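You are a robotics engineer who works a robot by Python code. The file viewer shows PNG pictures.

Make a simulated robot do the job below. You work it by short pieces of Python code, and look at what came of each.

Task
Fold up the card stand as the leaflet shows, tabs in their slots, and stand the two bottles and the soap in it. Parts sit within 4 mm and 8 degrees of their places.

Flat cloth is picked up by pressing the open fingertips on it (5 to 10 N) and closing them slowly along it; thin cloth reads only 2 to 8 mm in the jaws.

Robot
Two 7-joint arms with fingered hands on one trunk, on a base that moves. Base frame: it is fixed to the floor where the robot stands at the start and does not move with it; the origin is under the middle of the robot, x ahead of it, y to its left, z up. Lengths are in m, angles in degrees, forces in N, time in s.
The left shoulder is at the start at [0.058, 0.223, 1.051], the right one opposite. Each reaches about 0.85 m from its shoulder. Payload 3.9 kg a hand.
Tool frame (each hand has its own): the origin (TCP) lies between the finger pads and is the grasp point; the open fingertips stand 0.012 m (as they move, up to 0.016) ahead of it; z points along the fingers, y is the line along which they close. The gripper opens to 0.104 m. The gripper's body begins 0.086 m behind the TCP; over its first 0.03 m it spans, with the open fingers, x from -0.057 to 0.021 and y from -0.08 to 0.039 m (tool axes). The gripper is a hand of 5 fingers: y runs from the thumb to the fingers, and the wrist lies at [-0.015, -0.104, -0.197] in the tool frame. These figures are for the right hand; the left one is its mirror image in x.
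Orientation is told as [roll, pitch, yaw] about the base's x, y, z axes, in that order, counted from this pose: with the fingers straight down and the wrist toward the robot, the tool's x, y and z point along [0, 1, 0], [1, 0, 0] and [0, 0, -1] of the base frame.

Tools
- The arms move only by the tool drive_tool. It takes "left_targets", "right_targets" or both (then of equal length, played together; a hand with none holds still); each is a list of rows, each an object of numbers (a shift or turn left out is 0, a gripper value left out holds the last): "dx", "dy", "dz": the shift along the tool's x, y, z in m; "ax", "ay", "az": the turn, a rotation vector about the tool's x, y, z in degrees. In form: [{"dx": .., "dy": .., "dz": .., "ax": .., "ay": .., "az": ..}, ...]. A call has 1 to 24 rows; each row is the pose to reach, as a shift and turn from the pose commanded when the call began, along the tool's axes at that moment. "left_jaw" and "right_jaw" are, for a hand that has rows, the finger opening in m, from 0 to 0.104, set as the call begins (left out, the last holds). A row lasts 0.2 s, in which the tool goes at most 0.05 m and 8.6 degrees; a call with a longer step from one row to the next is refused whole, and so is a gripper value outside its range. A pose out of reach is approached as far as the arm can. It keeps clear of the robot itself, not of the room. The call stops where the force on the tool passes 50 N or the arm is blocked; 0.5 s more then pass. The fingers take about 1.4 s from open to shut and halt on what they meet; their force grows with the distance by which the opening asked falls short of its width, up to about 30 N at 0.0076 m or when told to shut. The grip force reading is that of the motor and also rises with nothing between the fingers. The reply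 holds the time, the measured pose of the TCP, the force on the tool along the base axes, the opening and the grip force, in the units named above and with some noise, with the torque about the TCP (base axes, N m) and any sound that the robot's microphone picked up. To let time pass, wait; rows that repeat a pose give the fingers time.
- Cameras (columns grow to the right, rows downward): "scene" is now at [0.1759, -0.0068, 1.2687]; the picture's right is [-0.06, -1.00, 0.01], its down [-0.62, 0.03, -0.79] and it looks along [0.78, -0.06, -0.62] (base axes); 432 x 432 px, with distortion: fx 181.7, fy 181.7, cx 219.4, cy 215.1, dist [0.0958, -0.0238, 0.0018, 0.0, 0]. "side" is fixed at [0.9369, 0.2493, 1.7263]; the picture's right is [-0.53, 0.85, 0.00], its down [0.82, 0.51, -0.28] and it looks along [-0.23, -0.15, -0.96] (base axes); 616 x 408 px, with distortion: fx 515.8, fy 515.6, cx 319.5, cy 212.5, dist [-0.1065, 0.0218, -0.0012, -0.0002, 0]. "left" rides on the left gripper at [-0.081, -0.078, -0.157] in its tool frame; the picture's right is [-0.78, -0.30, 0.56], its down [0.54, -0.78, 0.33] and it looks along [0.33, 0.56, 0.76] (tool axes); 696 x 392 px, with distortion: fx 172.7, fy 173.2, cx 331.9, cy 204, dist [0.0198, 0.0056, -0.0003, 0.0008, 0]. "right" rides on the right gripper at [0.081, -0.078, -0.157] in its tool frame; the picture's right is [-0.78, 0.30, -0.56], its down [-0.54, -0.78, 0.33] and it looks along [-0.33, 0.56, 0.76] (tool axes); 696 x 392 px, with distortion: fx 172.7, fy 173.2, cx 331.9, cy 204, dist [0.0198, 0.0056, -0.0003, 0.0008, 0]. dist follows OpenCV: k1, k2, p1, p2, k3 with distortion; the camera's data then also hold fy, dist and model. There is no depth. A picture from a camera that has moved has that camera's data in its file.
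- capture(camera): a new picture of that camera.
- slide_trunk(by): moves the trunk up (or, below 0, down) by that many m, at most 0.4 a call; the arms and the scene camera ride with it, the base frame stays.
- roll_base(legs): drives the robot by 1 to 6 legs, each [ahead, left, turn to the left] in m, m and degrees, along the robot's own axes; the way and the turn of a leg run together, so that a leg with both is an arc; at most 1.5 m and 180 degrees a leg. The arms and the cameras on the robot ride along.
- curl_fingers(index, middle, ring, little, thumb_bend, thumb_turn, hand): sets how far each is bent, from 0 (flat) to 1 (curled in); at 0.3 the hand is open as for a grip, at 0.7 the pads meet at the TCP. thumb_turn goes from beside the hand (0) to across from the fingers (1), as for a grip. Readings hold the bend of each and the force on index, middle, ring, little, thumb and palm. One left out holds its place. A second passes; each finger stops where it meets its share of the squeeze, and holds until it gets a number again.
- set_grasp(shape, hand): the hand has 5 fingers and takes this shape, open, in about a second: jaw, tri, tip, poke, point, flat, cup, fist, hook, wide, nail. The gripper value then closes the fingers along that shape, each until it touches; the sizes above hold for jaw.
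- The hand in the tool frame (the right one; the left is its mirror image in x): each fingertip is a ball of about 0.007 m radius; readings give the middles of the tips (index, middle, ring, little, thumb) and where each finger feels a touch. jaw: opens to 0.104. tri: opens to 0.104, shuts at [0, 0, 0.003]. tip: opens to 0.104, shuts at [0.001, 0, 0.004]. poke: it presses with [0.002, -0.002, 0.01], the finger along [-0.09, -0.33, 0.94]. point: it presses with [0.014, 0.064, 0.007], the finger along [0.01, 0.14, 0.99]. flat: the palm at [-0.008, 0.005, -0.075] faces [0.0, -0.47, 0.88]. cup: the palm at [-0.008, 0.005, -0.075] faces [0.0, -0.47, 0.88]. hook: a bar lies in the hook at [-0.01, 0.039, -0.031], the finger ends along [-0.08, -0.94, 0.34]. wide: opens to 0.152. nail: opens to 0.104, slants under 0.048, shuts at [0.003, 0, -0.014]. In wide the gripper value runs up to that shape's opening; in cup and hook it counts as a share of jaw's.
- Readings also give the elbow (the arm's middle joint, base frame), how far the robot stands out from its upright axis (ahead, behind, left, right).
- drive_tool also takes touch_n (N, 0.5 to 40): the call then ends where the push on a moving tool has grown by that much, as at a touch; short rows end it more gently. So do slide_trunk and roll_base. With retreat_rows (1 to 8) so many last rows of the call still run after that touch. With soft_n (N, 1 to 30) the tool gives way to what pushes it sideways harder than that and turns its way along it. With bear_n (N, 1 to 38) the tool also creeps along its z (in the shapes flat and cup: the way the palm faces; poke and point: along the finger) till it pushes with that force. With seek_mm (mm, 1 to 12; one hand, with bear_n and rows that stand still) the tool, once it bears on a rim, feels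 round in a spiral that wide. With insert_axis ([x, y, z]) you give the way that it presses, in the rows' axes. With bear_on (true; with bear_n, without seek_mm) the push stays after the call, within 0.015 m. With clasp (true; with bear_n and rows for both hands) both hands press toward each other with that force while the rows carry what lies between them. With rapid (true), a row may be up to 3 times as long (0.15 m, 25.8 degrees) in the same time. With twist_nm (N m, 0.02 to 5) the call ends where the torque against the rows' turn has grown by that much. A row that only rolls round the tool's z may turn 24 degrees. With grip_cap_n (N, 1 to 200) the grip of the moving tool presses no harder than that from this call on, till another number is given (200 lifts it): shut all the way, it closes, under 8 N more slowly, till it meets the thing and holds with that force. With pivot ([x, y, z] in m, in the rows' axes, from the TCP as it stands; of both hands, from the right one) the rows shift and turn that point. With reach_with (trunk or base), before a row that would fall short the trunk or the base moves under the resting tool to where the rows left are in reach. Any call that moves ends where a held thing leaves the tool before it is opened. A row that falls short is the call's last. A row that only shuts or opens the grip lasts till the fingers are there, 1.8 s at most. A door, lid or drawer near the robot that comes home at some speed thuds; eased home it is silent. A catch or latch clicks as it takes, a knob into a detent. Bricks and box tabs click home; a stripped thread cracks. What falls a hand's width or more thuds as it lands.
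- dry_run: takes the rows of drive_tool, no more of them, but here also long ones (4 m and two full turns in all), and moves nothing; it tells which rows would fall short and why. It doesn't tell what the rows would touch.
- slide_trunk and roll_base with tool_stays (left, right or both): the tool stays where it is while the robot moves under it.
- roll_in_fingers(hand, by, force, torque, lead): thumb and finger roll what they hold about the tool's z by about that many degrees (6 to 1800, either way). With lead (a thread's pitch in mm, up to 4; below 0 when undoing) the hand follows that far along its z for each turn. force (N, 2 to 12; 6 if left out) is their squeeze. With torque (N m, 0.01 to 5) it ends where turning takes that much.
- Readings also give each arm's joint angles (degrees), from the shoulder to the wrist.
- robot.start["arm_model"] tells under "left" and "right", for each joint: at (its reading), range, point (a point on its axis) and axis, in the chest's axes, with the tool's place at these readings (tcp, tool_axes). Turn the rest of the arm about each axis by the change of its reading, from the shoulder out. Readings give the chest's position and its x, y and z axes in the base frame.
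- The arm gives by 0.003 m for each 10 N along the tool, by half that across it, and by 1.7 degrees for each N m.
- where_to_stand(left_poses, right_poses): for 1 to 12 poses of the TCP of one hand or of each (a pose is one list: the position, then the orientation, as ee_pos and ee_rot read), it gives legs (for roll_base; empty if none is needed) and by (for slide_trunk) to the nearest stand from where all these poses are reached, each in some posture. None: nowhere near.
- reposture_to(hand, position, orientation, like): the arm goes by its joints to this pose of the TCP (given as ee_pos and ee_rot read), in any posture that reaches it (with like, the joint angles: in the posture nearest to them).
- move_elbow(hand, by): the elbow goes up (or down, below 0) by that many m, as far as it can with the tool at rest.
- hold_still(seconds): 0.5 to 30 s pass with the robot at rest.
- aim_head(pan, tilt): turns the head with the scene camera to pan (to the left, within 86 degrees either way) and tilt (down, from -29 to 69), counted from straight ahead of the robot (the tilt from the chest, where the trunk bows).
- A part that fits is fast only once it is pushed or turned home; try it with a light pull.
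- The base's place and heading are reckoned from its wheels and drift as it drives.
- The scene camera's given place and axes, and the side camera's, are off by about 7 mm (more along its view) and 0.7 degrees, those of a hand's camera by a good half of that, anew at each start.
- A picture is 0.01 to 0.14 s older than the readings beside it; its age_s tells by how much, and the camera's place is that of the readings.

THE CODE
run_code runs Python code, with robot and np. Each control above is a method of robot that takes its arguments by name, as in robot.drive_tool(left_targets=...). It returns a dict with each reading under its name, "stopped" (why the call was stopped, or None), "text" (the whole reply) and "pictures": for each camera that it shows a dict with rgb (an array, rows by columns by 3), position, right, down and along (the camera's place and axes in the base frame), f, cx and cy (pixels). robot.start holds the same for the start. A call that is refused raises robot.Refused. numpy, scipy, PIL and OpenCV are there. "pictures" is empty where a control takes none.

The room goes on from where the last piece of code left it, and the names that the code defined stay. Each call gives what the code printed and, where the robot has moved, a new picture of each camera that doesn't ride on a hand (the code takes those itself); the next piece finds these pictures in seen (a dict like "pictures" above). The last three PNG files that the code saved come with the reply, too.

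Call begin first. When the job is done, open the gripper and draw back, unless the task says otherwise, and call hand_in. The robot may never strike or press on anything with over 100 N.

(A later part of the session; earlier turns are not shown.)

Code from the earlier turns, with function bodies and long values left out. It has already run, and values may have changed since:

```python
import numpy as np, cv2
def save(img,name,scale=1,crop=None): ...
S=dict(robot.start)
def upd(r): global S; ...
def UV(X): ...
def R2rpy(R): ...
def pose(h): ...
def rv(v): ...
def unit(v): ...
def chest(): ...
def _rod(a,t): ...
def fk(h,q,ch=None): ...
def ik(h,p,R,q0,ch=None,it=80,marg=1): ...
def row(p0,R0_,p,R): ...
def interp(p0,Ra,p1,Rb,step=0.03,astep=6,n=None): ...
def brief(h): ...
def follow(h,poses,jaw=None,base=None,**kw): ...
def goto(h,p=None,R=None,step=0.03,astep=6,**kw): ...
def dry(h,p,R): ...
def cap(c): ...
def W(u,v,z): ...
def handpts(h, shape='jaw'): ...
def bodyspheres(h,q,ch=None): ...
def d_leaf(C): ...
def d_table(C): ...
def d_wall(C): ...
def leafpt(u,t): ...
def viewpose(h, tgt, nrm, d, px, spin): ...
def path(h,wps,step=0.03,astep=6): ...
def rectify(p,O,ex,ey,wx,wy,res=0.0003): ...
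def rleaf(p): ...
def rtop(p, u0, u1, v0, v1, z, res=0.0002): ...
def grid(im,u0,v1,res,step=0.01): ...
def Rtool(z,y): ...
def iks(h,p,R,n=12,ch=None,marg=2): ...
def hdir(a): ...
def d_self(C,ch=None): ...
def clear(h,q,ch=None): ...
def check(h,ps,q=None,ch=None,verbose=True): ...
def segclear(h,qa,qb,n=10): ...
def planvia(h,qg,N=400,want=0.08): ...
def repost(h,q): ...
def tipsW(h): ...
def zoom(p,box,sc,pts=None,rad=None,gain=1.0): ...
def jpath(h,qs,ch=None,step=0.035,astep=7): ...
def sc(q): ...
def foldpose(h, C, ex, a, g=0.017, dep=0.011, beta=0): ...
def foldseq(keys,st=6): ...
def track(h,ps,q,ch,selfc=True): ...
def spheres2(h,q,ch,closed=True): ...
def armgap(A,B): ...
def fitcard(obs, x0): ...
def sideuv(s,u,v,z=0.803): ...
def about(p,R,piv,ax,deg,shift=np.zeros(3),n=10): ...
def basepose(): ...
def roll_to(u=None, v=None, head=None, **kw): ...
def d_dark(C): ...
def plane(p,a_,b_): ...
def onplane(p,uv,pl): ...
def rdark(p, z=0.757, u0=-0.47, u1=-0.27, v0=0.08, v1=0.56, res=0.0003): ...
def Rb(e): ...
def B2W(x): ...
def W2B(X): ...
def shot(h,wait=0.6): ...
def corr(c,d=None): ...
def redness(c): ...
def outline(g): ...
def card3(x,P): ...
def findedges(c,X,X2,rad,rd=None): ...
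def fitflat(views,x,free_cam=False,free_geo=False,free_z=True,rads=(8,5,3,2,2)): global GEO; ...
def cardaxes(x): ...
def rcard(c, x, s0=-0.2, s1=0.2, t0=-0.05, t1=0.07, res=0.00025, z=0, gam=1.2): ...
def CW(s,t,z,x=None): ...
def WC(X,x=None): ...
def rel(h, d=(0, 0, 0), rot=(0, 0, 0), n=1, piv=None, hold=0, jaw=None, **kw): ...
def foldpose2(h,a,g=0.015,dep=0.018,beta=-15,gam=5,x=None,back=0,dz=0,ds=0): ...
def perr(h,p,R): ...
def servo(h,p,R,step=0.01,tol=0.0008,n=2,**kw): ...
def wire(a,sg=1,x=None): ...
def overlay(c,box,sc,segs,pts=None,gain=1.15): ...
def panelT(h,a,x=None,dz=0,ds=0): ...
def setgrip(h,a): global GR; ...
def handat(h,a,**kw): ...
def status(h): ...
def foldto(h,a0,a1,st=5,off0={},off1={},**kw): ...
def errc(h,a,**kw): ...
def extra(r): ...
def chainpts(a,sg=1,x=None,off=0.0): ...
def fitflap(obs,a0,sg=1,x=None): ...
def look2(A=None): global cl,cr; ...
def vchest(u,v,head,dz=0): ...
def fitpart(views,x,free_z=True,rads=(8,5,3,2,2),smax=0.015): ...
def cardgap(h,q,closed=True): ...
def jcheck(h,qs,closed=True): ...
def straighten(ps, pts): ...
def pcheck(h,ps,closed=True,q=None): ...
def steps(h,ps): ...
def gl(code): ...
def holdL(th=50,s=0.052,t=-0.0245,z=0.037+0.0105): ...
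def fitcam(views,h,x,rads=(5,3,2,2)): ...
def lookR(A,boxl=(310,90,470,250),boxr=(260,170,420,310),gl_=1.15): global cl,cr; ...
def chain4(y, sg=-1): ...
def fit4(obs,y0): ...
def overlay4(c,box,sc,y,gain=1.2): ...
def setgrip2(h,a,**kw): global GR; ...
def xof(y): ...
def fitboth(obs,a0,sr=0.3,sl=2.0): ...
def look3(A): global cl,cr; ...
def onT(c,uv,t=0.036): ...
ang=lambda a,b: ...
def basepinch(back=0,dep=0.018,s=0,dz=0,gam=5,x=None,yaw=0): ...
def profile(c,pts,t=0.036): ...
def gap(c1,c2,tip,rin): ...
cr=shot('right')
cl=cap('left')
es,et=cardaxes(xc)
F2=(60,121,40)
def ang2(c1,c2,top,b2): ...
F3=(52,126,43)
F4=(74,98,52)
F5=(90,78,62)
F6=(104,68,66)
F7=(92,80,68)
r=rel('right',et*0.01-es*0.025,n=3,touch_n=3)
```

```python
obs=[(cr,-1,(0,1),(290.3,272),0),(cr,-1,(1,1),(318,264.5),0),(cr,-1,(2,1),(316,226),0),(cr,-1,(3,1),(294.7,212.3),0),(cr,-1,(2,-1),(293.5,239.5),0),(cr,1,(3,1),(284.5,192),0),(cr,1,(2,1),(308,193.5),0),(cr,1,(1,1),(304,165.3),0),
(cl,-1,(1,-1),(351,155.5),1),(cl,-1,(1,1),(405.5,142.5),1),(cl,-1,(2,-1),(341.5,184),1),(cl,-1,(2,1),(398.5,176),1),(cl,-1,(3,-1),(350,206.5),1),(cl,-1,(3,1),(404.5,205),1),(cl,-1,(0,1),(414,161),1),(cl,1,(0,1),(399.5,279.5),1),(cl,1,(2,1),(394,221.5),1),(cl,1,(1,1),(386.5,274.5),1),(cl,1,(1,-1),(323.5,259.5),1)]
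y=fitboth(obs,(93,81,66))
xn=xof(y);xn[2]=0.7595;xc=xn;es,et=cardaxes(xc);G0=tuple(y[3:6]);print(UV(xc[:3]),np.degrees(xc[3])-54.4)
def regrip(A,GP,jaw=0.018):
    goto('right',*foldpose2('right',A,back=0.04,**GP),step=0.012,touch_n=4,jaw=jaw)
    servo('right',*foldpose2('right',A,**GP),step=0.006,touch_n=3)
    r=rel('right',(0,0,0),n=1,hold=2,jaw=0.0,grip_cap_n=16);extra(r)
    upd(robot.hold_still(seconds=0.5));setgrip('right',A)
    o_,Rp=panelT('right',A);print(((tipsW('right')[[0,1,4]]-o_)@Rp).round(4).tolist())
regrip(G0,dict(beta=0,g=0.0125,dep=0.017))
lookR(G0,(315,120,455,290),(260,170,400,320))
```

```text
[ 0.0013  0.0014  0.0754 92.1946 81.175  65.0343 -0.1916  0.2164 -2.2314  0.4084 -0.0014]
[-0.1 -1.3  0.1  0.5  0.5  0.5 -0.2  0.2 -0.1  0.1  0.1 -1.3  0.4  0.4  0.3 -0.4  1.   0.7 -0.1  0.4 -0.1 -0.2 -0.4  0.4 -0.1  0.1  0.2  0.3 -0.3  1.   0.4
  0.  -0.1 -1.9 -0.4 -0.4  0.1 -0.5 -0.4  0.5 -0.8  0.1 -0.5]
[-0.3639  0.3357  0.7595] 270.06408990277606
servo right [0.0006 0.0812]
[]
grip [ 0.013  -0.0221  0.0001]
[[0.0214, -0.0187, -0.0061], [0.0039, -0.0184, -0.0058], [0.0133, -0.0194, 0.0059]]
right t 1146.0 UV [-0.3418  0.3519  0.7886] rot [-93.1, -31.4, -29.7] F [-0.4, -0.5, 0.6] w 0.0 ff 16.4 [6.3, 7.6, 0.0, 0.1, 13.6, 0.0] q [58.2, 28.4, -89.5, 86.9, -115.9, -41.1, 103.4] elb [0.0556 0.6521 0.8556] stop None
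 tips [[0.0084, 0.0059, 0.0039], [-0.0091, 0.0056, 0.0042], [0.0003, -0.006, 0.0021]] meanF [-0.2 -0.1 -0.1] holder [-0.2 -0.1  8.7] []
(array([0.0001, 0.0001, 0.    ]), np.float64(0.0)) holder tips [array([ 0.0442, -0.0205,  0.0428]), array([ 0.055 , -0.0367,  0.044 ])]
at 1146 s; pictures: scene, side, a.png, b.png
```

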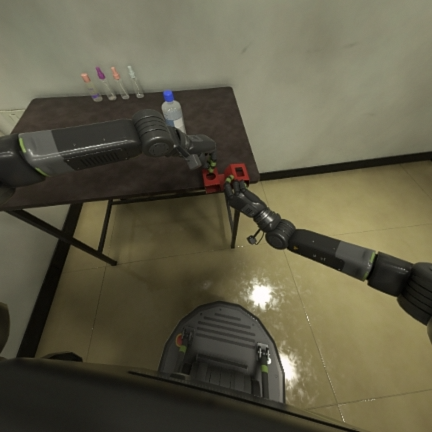

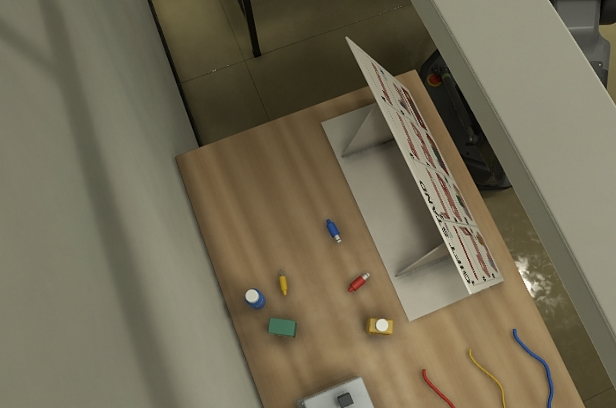

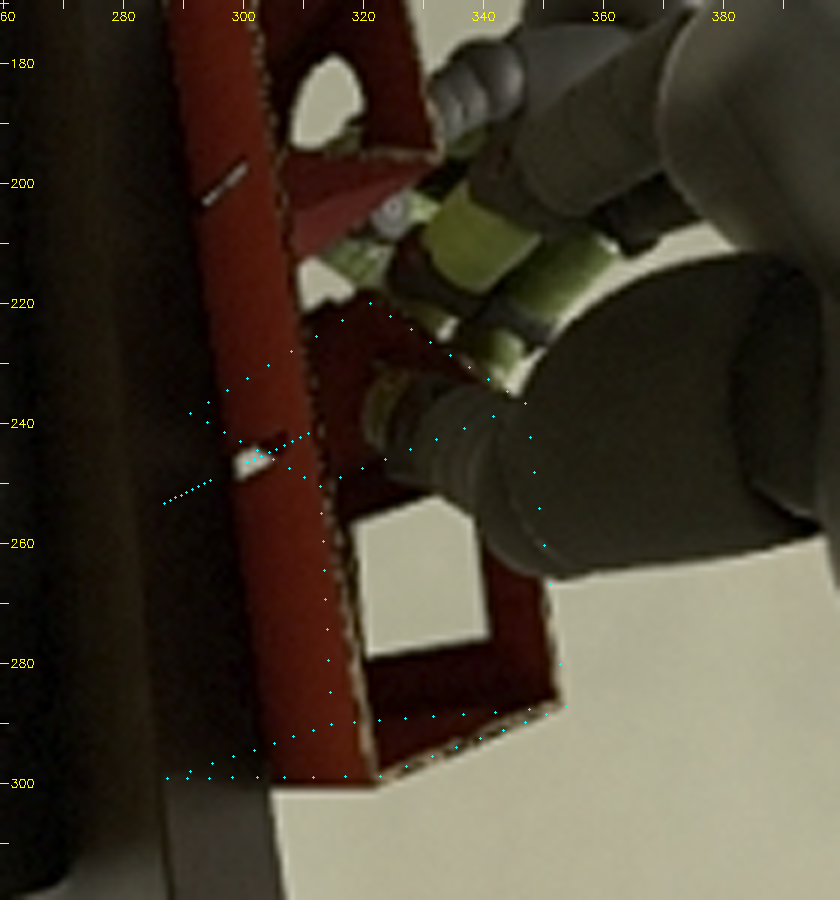

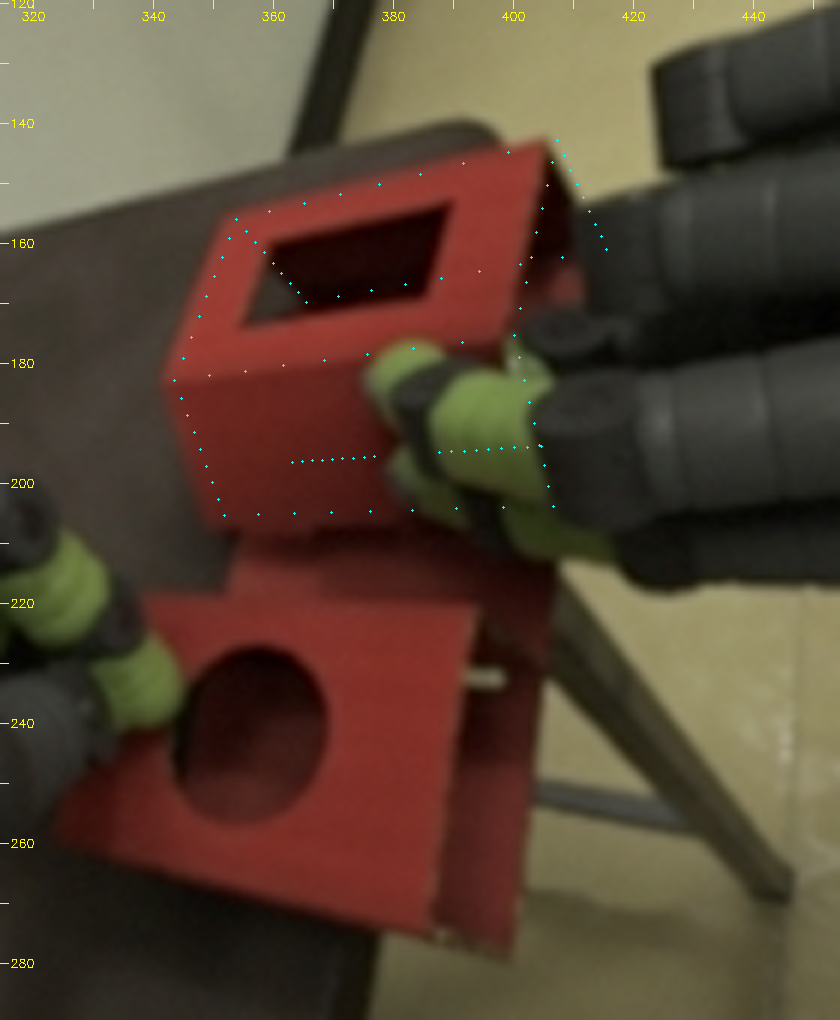

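```python
import inspect
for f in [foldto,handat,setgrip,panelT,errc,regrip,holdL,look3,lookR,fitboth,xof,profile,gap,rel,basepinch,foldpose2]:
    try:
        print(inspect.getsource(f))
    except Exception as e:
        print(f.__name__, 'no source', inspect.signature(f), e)
print(status())
```

```text
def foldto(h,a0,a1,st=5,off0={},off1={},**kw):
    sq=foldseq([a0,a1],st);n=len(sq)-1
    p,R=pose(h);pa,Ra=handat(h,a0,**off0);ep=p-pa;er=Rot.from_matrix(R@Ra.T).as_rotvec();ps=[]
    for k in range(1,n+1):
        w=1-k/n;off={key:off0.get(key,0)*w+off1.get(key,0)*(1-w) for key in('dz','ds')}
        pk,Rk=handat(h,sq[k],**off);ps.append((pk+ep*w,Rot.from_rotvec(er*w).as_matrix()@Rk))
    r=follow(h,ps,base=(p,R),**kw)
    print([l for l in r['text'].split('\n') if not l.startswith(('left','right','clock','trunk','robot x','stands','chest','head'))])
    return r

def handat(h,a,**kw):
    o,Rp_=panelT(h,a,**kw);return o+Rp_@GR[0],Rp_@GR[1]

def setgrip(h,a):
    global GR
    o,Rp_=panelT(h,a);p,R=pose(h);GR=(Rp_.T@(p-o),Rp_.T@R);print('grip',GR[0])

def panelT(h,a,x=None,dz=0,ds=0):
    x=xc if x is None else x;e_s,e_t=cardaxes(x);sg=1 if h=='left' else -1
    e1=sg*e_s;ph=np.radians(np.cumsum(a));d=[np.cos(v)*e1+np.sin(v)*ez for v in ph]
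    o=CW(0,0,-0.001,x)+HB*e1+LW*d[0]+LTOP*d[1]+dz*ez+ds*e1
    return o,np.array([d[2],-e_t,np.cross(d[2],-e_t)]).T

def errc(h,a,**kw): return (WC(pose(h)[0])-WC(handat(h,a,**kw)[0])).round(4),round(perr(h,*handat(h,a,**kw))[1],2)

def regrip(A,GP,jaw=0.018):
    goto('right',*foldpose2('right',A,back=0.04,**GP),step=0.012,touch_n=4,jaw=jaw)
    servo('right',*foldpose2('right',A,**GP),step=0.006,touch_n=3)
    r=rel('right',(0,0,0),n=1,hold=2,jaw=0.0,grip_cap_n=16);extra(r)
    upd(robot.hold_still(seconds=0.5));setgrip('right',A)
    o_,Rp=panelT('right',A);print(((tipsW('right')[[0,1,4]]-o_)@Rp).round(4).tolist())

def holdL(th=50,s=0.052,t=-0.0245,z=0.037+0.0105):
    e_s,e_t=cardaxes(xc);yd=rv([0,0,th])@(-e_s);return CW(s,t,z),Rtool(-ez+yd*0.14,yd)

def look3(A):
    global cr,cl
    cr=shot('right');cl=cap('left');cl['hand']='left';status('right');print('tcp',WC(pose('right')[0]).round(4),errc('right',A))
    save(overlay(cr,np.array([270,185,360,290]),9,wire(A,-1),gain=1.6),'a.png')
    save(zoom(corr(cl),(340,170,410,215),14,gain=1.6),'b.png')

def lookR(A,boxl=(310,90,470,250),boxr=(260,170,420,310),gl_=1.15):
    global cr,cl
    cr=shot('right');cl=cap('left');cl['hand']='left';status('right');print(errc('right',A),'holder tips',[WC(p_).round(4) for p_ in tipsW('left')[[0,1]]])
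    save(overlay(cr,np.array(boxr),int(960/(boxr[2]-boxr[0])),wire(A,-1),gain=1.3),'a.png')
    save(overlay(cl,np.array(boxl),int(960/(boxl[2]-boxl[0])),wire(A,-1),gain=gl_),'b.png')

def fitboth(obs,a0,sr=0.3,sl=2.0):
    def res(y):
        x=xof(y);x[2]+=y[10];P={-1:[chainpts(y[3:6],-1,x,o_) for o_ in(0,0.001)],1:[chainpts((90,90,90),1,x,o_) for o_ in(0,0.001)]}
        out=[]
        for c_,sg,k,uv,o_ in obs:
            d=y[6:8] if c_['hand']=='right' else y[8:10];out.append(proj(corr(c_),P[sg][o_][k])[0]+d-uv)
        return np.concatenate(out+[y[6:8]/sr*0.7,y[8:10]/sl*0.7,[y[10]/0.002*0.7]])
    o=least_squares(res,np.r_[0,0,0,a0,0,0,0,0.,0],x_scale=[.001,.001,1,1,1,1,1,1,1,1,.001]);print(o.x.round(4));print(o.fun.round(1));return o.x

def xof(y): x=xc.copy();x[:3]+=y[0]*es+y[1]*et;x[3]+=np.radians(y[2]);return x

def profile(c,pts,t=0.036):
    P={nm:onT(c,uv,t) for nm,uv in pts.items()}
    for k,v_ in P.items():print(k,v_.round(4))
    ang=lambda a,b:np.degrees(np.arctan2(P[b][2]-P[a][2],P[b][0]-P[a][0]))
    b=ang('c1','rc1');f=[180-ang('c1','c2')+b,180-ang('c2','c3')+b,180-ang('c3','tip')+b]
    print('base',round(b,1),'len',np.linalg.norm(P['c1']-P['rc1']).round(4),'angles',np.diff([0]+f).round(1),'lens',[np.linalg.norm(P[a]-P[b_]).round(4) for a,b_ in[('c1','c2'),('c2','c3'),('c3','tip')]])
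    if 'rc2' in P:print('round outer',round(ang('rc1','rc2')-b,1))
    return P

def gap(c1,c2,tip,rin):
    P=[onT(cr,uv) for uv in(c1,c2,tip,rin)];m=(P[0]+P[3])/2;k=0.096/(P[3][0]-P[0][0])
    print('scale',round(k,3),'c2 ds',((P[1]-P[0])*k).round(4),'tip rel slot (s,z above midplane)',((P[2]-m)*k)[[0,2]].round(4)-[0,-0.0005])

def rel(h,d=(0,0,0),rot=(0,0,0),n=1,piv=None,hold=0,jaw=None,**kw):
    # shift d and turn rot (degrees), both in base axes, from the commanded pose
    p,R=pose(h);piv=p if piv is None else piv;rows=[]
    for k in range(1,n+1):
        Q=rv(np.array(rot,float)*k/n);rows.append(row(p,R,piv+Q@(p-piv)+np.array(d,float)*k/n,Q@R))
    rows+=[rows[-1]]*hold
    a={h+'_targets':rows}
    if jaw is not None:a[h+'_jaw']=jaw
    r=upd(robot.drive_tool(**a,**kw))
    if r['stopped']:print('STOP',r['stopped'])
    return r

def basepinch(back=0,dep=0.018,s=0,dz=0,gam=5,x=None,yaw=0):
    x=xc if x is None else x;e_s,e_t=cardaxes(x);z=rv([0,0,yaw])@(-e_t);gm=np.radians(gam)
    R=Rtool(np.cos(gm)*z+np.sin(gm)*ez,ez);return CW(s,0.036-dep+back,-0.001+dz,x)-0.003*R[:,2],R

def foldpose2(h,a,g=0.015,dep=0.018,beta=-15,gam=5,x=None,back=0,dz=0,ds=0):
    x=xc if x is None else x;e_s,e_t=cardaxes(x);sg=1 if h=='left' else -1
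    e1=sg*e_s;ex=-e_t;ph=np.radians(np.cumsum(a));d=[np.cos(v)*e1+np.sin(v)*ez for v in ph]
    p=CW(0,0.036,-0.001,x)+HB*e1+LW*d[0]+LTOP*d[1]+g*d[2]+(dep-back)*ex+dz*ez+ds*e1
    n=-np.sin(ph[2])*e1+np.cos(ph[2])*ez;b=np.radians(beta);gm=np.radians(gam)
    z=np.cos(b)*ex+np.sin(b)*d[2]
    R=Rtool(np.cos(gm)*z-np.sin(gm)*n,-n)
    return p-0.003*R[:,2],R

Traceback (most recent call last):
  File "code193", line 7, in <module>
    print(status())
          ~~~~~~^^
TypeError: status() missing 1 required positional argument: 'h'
at 1146 s; pictures: none, as the robot has not moved
```

```python
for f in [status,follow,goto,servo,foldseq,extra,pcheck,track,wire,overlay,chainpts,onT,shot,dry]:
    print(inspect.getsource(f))
G0=(92.2,81.2,65.0)
lookR(G0)
```

```text
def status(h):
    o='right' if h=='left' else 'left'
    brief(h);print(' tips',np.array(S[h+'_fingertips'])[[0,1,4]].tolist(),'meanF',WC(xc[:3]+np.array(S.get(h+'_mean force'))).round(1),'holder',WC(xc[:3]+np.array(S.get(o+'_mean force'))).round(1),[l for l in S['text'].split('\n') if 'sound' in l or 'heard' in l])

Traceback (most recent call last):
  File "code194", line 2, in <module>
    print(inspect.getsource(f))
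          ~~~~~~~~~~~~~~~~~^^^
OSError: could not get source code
at 1146 s; pictures: none, as the robot has not moved
```

```python
G0=(92.2,81.2,65.0)
lookR(G0)
```

```text
right t 1146.6 UV [-0.3418  0.3519  0.7886] rot [-93.1, -31.4, -29.7] F [-0.1, -0.1, 0.0] w 0.0 ff 16.3 [6.5, 7.6, 0.0, 0.1, 14.2, 0.0] q [58.2, 28.4, -89.5, 86.9, -115.9, -41.1, 103.4] elb [0.0556 0.6521 0.8556] stop None
 tips [[0.0084, 0.0059, 0.0039], [-0.0091, 0.0056, 0.0042], [0.0003, -0.006, 0.0021]] meanF [-0.  -0.1 -0.1] holder [-0.   0.3  8.5] []
(array([0.0001, 0.0001, 0.    ]), np.float64(0.0)) holder tips [array([ 0.0442, -0.0205,  0.0427]), array([ 0.055 , -0.0367,  0.0441])]
at 1147 s; pictures: scene, side, a.png, b.png
```

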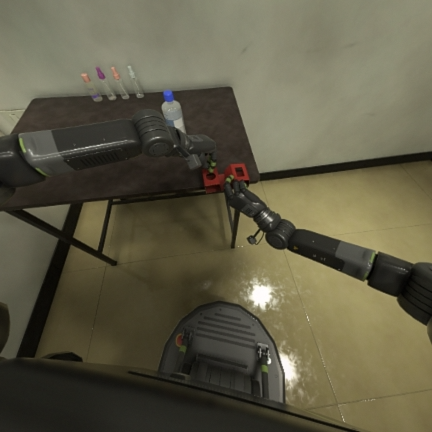

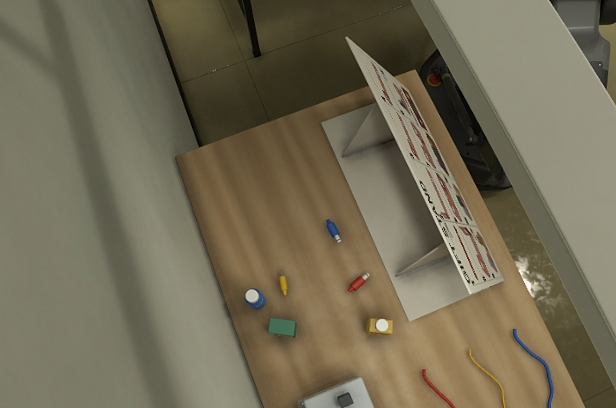

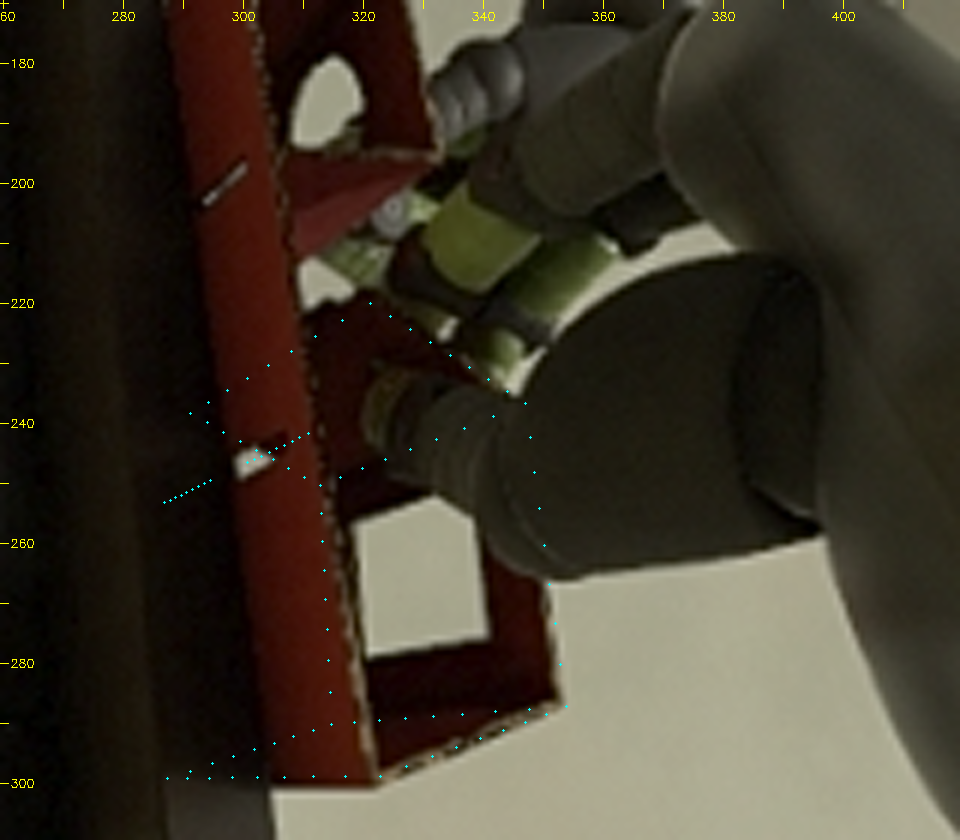

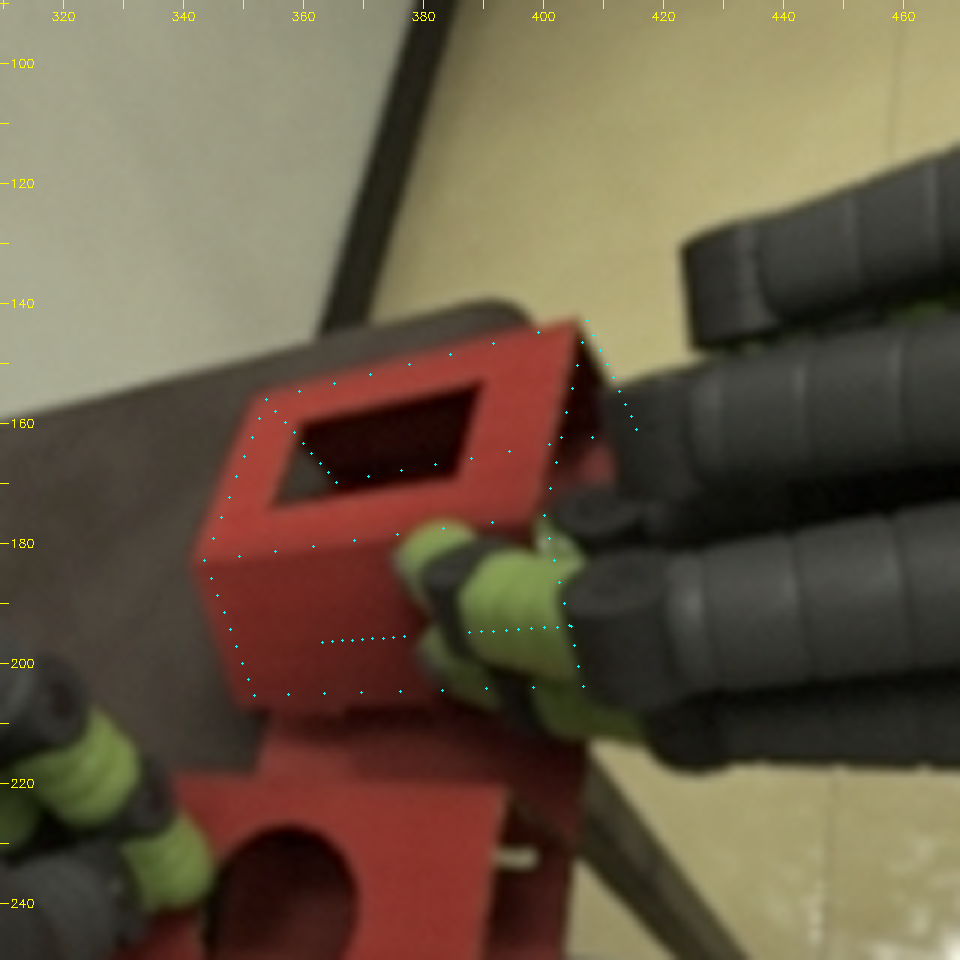

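```python
keys=[G0,(74,98,55),(58,114,58),(46,125,60)]
Q=pcheck('right',[handat('right',a) for a in foldseq(keys,5)]);print(Q.min(0).round(),Q.max(0).round())
r=foldto('right',G0,(74,98,55),st=4);status('right')
r=foldto('right',(74,98,55),(58,114,58),st=4);status('right')
lookR((58,114,58))
```

```text
right 12 err 0.0001 marg 46.1 clear [ 0.686  0.642  1.024 -0.007  0.196] card 0.005 arm 0.051 q [  57.   29.  -91.   82. -118.  -49.  113.]
[  56.   27.  -91.   82. -118.  -50.  104.] [  58.   29.  -89.   87. -116.  -41.  113.]
[]
right t 1148.0 UV [-0.3425  0.361   0.7917] rot [-95.0, -42.5, -28.1] F [1.4, -2.6, 0.8] w 0.0 ff 16.0 [6.5, 8.4, 0.0, 0.0, 13.3, 0.0] q [56.5, 26.7, -89.5, 83.0, -116.4, -50.2, 112.3] elb [0.0535 0.6447 0.8431] stop None
 tips [[0.0084, 0.0059, 0.0039], [-0.011, 0.0047, 0.0034], [-0.0003, -0.0057, 0.0031]] meanF [-0.  -0.1 -0.1] holder [-0.   0.3  8.5] []
[]
right t 1149.2 UV [-0.3413  0.3707  0.7844] rot [-94.1, -40.1, -29.3] F [0.4, -4.2, 0.4] w 0.0 ff 15.5 [6.3, 8.8, 0.0, 0.0, 13.0, 0.0] q [56.9, 28.1, -89.9, 83.3, -116.7, -49.0, 111.6] elb [0.0571 0.6466 0.8478] stop None
 tips [[0.0084, 0.0059, 0.0039], [-0.011, 0.0047, 0.0034], [-0.0003, -0.0057, 0.0031]] meanF [-0.  -0.1 -0.1] holder [-0.   0.3  8.5] []
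right t 1149.9 UV [-0.3411  0.3708  0.7844] rot [-94.1, -40.1, -29.3] F [0.1, -2.7, -0.3] w 0.0 ff 16.1 [6.4, 8.9, 0.1, 0.1, 13.1, 0.0] q [56.9, 28.1, -89.9, 83.4, -116.7, -49.0, 111.6] elb [0.0571 0.6466 0.8478] stop None
 tips [[0.0084, 0.0059, 0.0039], [-0.011, 0.0047, 0.0034], [-0.0012, -0.0057, 0.0023]] meanF [ 2.4 -1.9  0.5] holder [-0.7  0.7  8.7] []
(array([ 0.    ,  0.0008, -0.001 ]), np.float64(0.4)) holder tips [array([ 0.0436, -0.0188,  0.0428]), array([ 0.0543, -0.0349,  0.044 ])]
at 1150 s; pictures: scene, side, a.png, b.png
```

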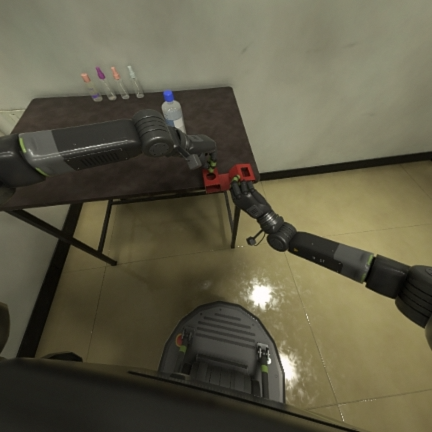

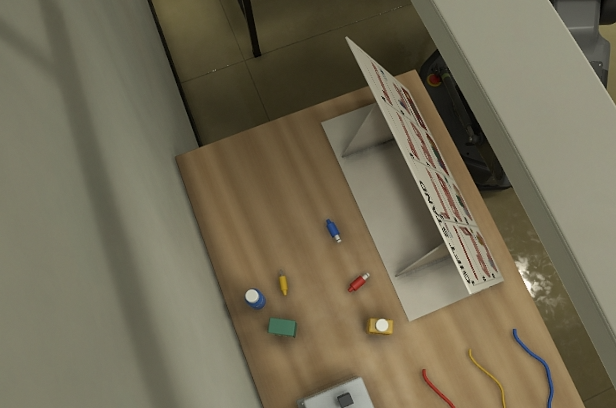

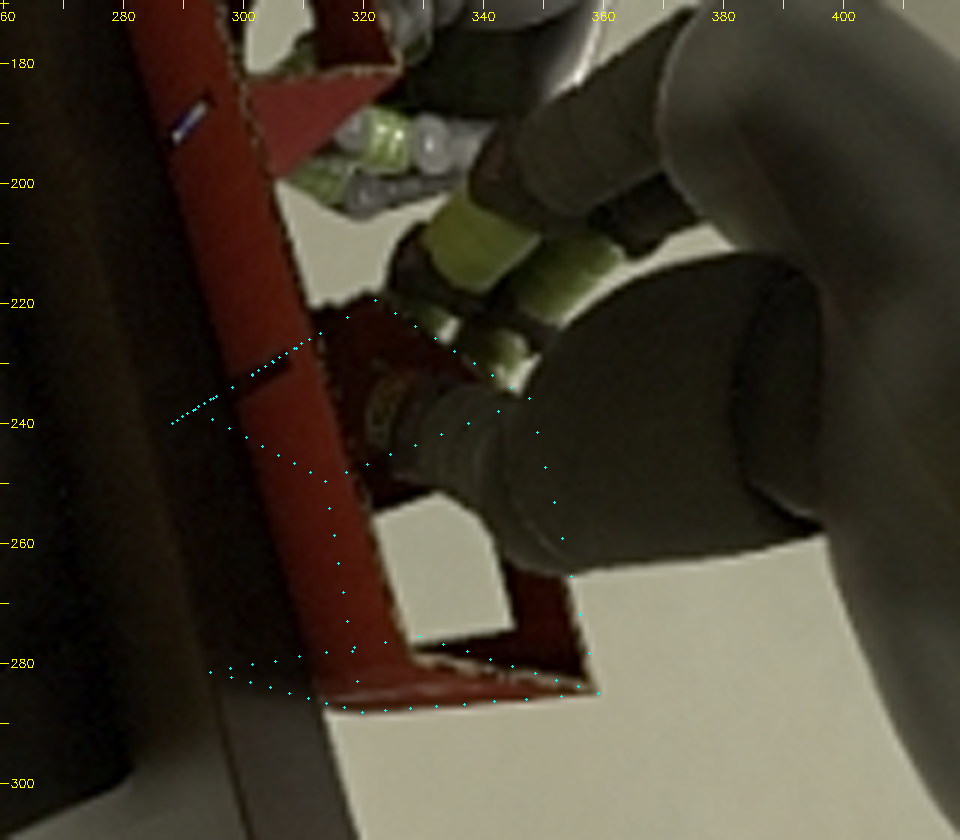

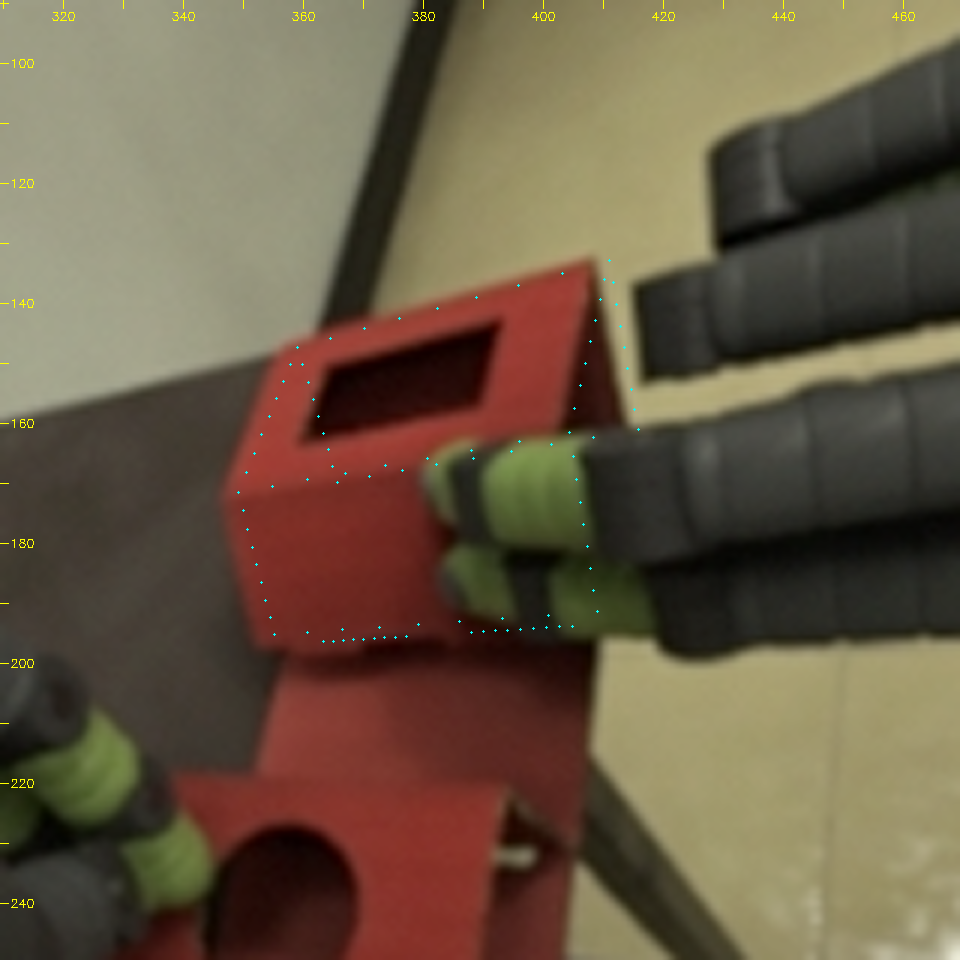

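```python
def angs(c,rc1,c1,c2,top,t=0.036):
    P=[onT(c,uv,t) for uv in(rc1,c1,c2,top)]
    an=lambda a,b:np.degrees(np.arctan2(b[2]-a[2],b[0]-a[0]))
    b=an(P[1],P[0]);f1=180-an(P[1],P[2])+b;f2=180-an(P[2],P[3])+b
    print([p_.round(4).tolist() for p_ in P],'base',round(b,1),'c1',round(f1%360,1),'c2',round((f2-f1)%360,1),'LW',np.linalg.norm(P[2]-P[1]).round(4))
angs(cr,(300.5,184),(328,280),(357.8,284.5),(354.3,266))
save(overlay(cr,np.array([280,220,380,300]),10,wire((58,114,58),-1),gain=2.0),'a.png')
```

```text
[[0.0186, 0.036, -0.0031], [-0.0748, 0.036, -0.0036], [-0.0898, 0.036, 0.0277], [-0.0734, 0.036, 0.031]] base 0.3 c1 64.7 c2 104.0 LW 0.0347
at 1150 s; pictures: a.png
```

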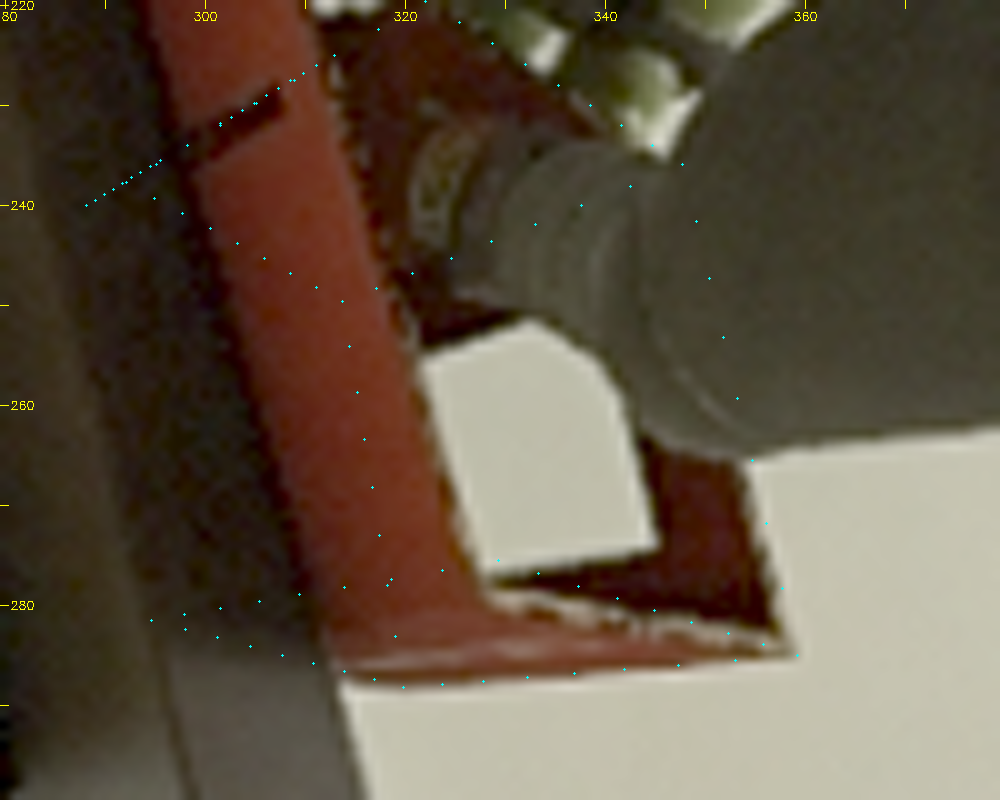

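```python
A=(46,127,53)
r=foldto('right',(58,114,58),A,st=3);status('right')
cr=shot('right');status('right');print(errc('right',A))
save(overlay(cr,np.array([280,200,380,300]),10,wire(A,-1),gain=2.0),'a.png')
cl=cap('left');cl['hand']='left';save(overlay(cl,np.array([310,90,470,250]),6,wire(A,-1)),'b.png')
```

```text
[]
right t 1151.3 UV [-0.3414  0.3759  0.7823] rot [-95.0, -43.4, -28.7] F [1.7, -3.7, -0.1] w 0.0 ff 15.8 [6.2, 9.3, 0.0, 0.1, 12.9, 0.0] q [56.1, 27.3, -90.0, 81.0, -117.1, -52.5, 114.6] elb [0.0561 0.6467 0.8434] stop None
 tips [[0.0084, 0.0059, 0.0039], [-0.0094, 0.0061, 0.0035], [-0.0012, -0.0057, 0.0023]] meanF [ 2.4 -1.9  0.5] holder [-0.7  0.7  8.7] []
right t 1151.9 UV [-0.3414  0.376   0.7824] rot [-95.0, -43.4, -28.7] F [1.9, -2.9, 0.5] w 0.0 ff 16.3 [6.0, 9.2, 0.0, 0.0, 12.8, 0.0] q [56.1, 27.3, -90.0, 81.0, -117.1, -52.4, 114.6] elb [0.0561 0.6467 0.8434] stop None
 tips [[0.0084, 0.0059, 0.0039], [-0.0094, 0.0061, 0.0035], [-0.0012, -0.0057, 0.0023]] meanF [ 3.2 -1.4  1. ] holder [-1.2  1.1  8.6] []
(array([-0.0001,  0.0005,  0.0018]), np.float64(0.39))
at 1152 s; pictures: scene, side, a.png, b.png
```

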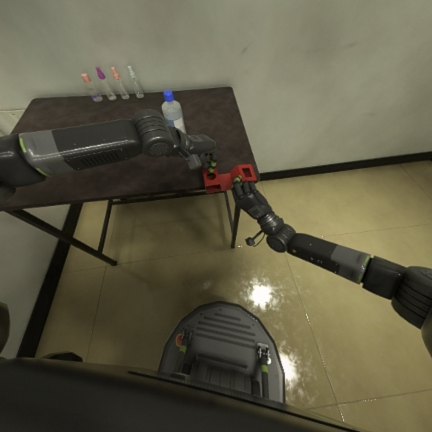

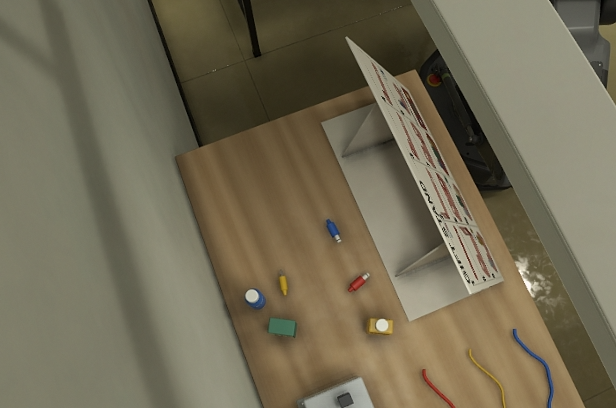

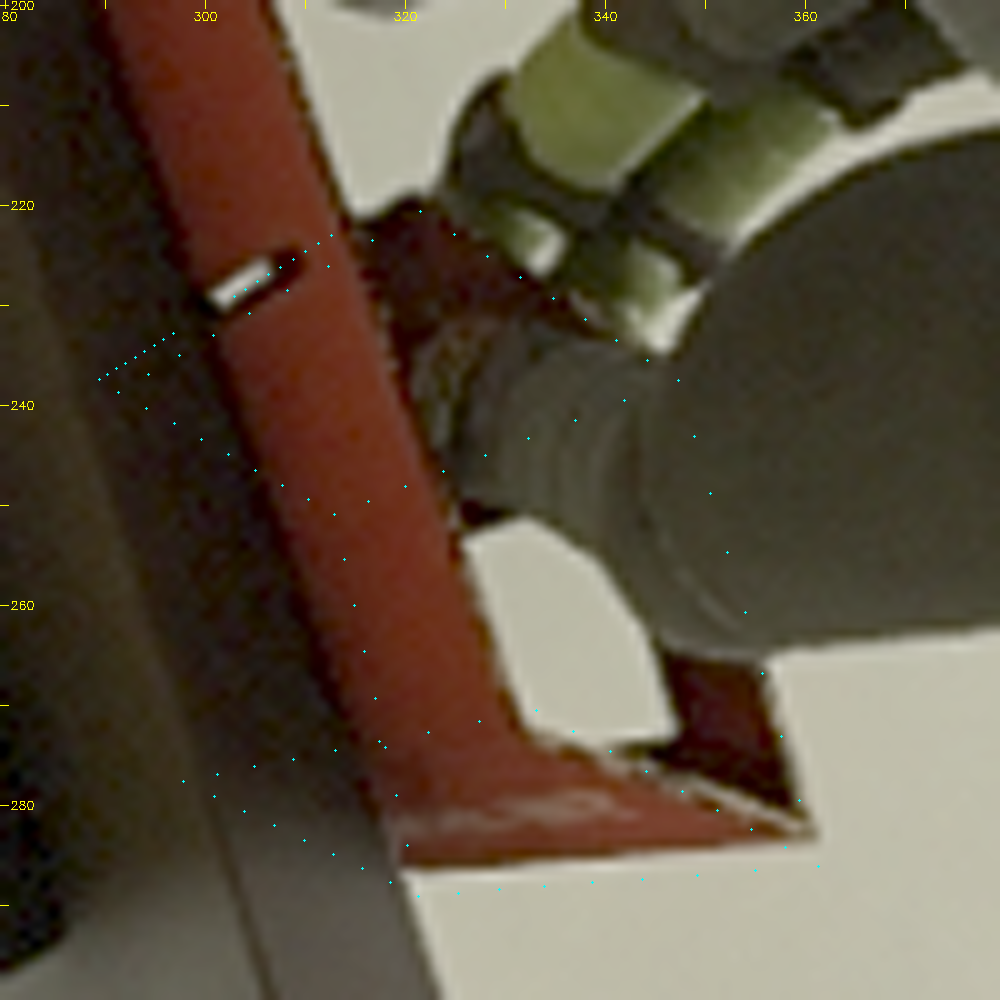

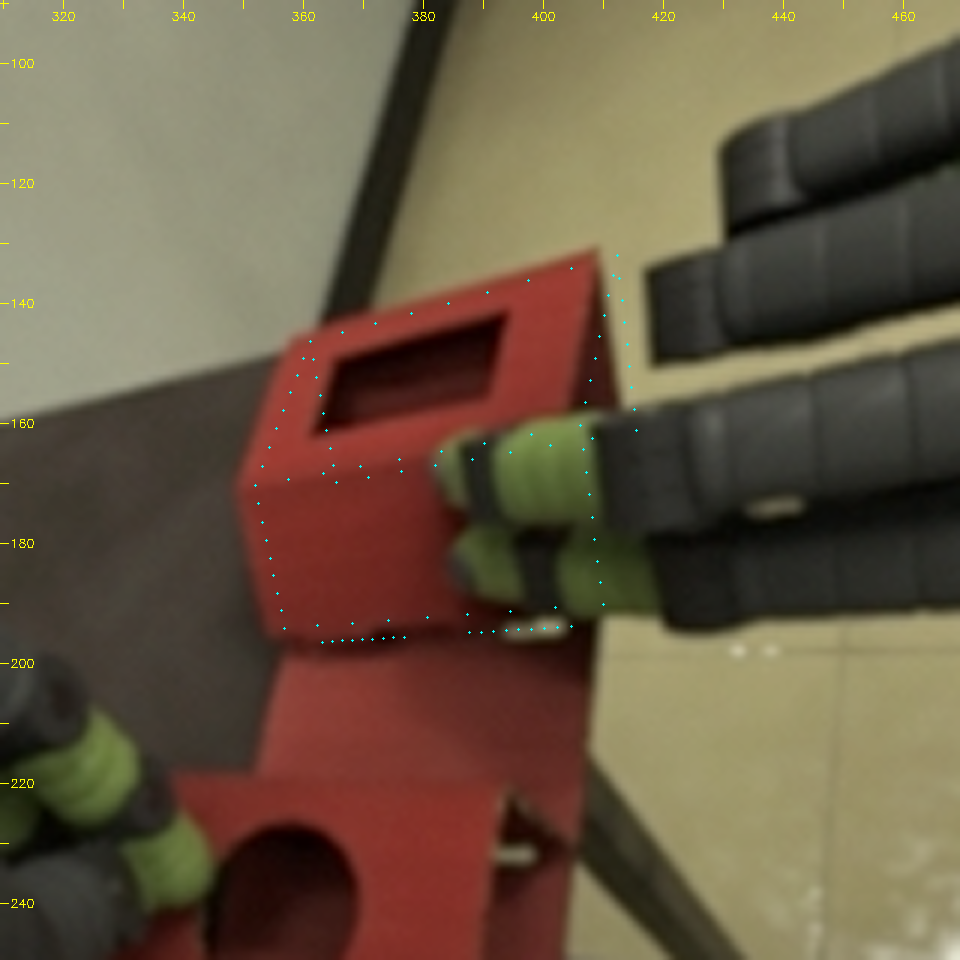

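```python
angs(cr,(306.5,200),(332,273.5),(360.3,282.5),(356.3,265))
```

```text
[[-0.0016, 0.036, -0.0032], [-0.0738, 0.036, -0.0032], [-0.0935, 0.036, 0.0251], [-0.0776, 0.036, 0.0285]] base 0.0 c1 55.1 c2 112.9 LW 0.0345
at 1152 s; pictures: none, as the robot has not moved
```

```python
A2=(39,131,54)
r=foldto('right',A,A2,st=3);status('right')
cr=shot('right');status('right');print(errc('right',A2))
save(overlay(cr,np.array([280,200,380,300]),10,wire(A2,-1),gain=2.0),'a.png')
cl=cap('left');cl['hand']='left';save(overlay(cl,np.array([310,90,470,250]),6,wire(A2,-1)),'b.png')
```

```text
[]
right t 1153.0 UV [-0.3419  0.379   0.7804] rot [-95.1, -45.7, -28.4] F [1.1, -1.1, 1.2] w 0.0 ff 16.0 [5.2, 10.6, 0.1, 0.0, 13.5, 0.0] q [55.7, 26.8, -90.0, 79.5, -117.2, -54.4, 117.0] elb [0.0588 0.6395 0.8401] stop None
 tips [[0.0082, 0.0044, 0.003], [-0.0053, 0.0051, 0.0036], [-0.0005, -0.0056, 0.0033]] meanF [ 3.2 -1.4  1. ] holder [-1.2  1.1  8.6] []
right t 1153.7 UV [-0.3418  0.379   0.7799] rot [-95.1, -45.9, -28.5] F [2.2, -1.9, 2.2] w 0.0 ff 15.7 [5.4, 9.8, 0.0, 0.1, 14.1, 0.0] q [55.7, 26.8, -90.0, 79.5, -117.2, -54.4, 117.0] elb [0.0579 0.6391 0.8426] stop None
 tips [[0.0092, 0.0056, 0.0041], [-0.0066, 0.0044, 0.0043], [-0.0005, -0.0056, 0.0033]] meanF [ 1.6 -1.1  1.8] holder [-1.1  0.6  9. ] []
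(array([-0.    ,  0.0001, -0.0003]), np.float64(0.2))
at 1154 s; pictures: scene, side, a.png, b.png
```

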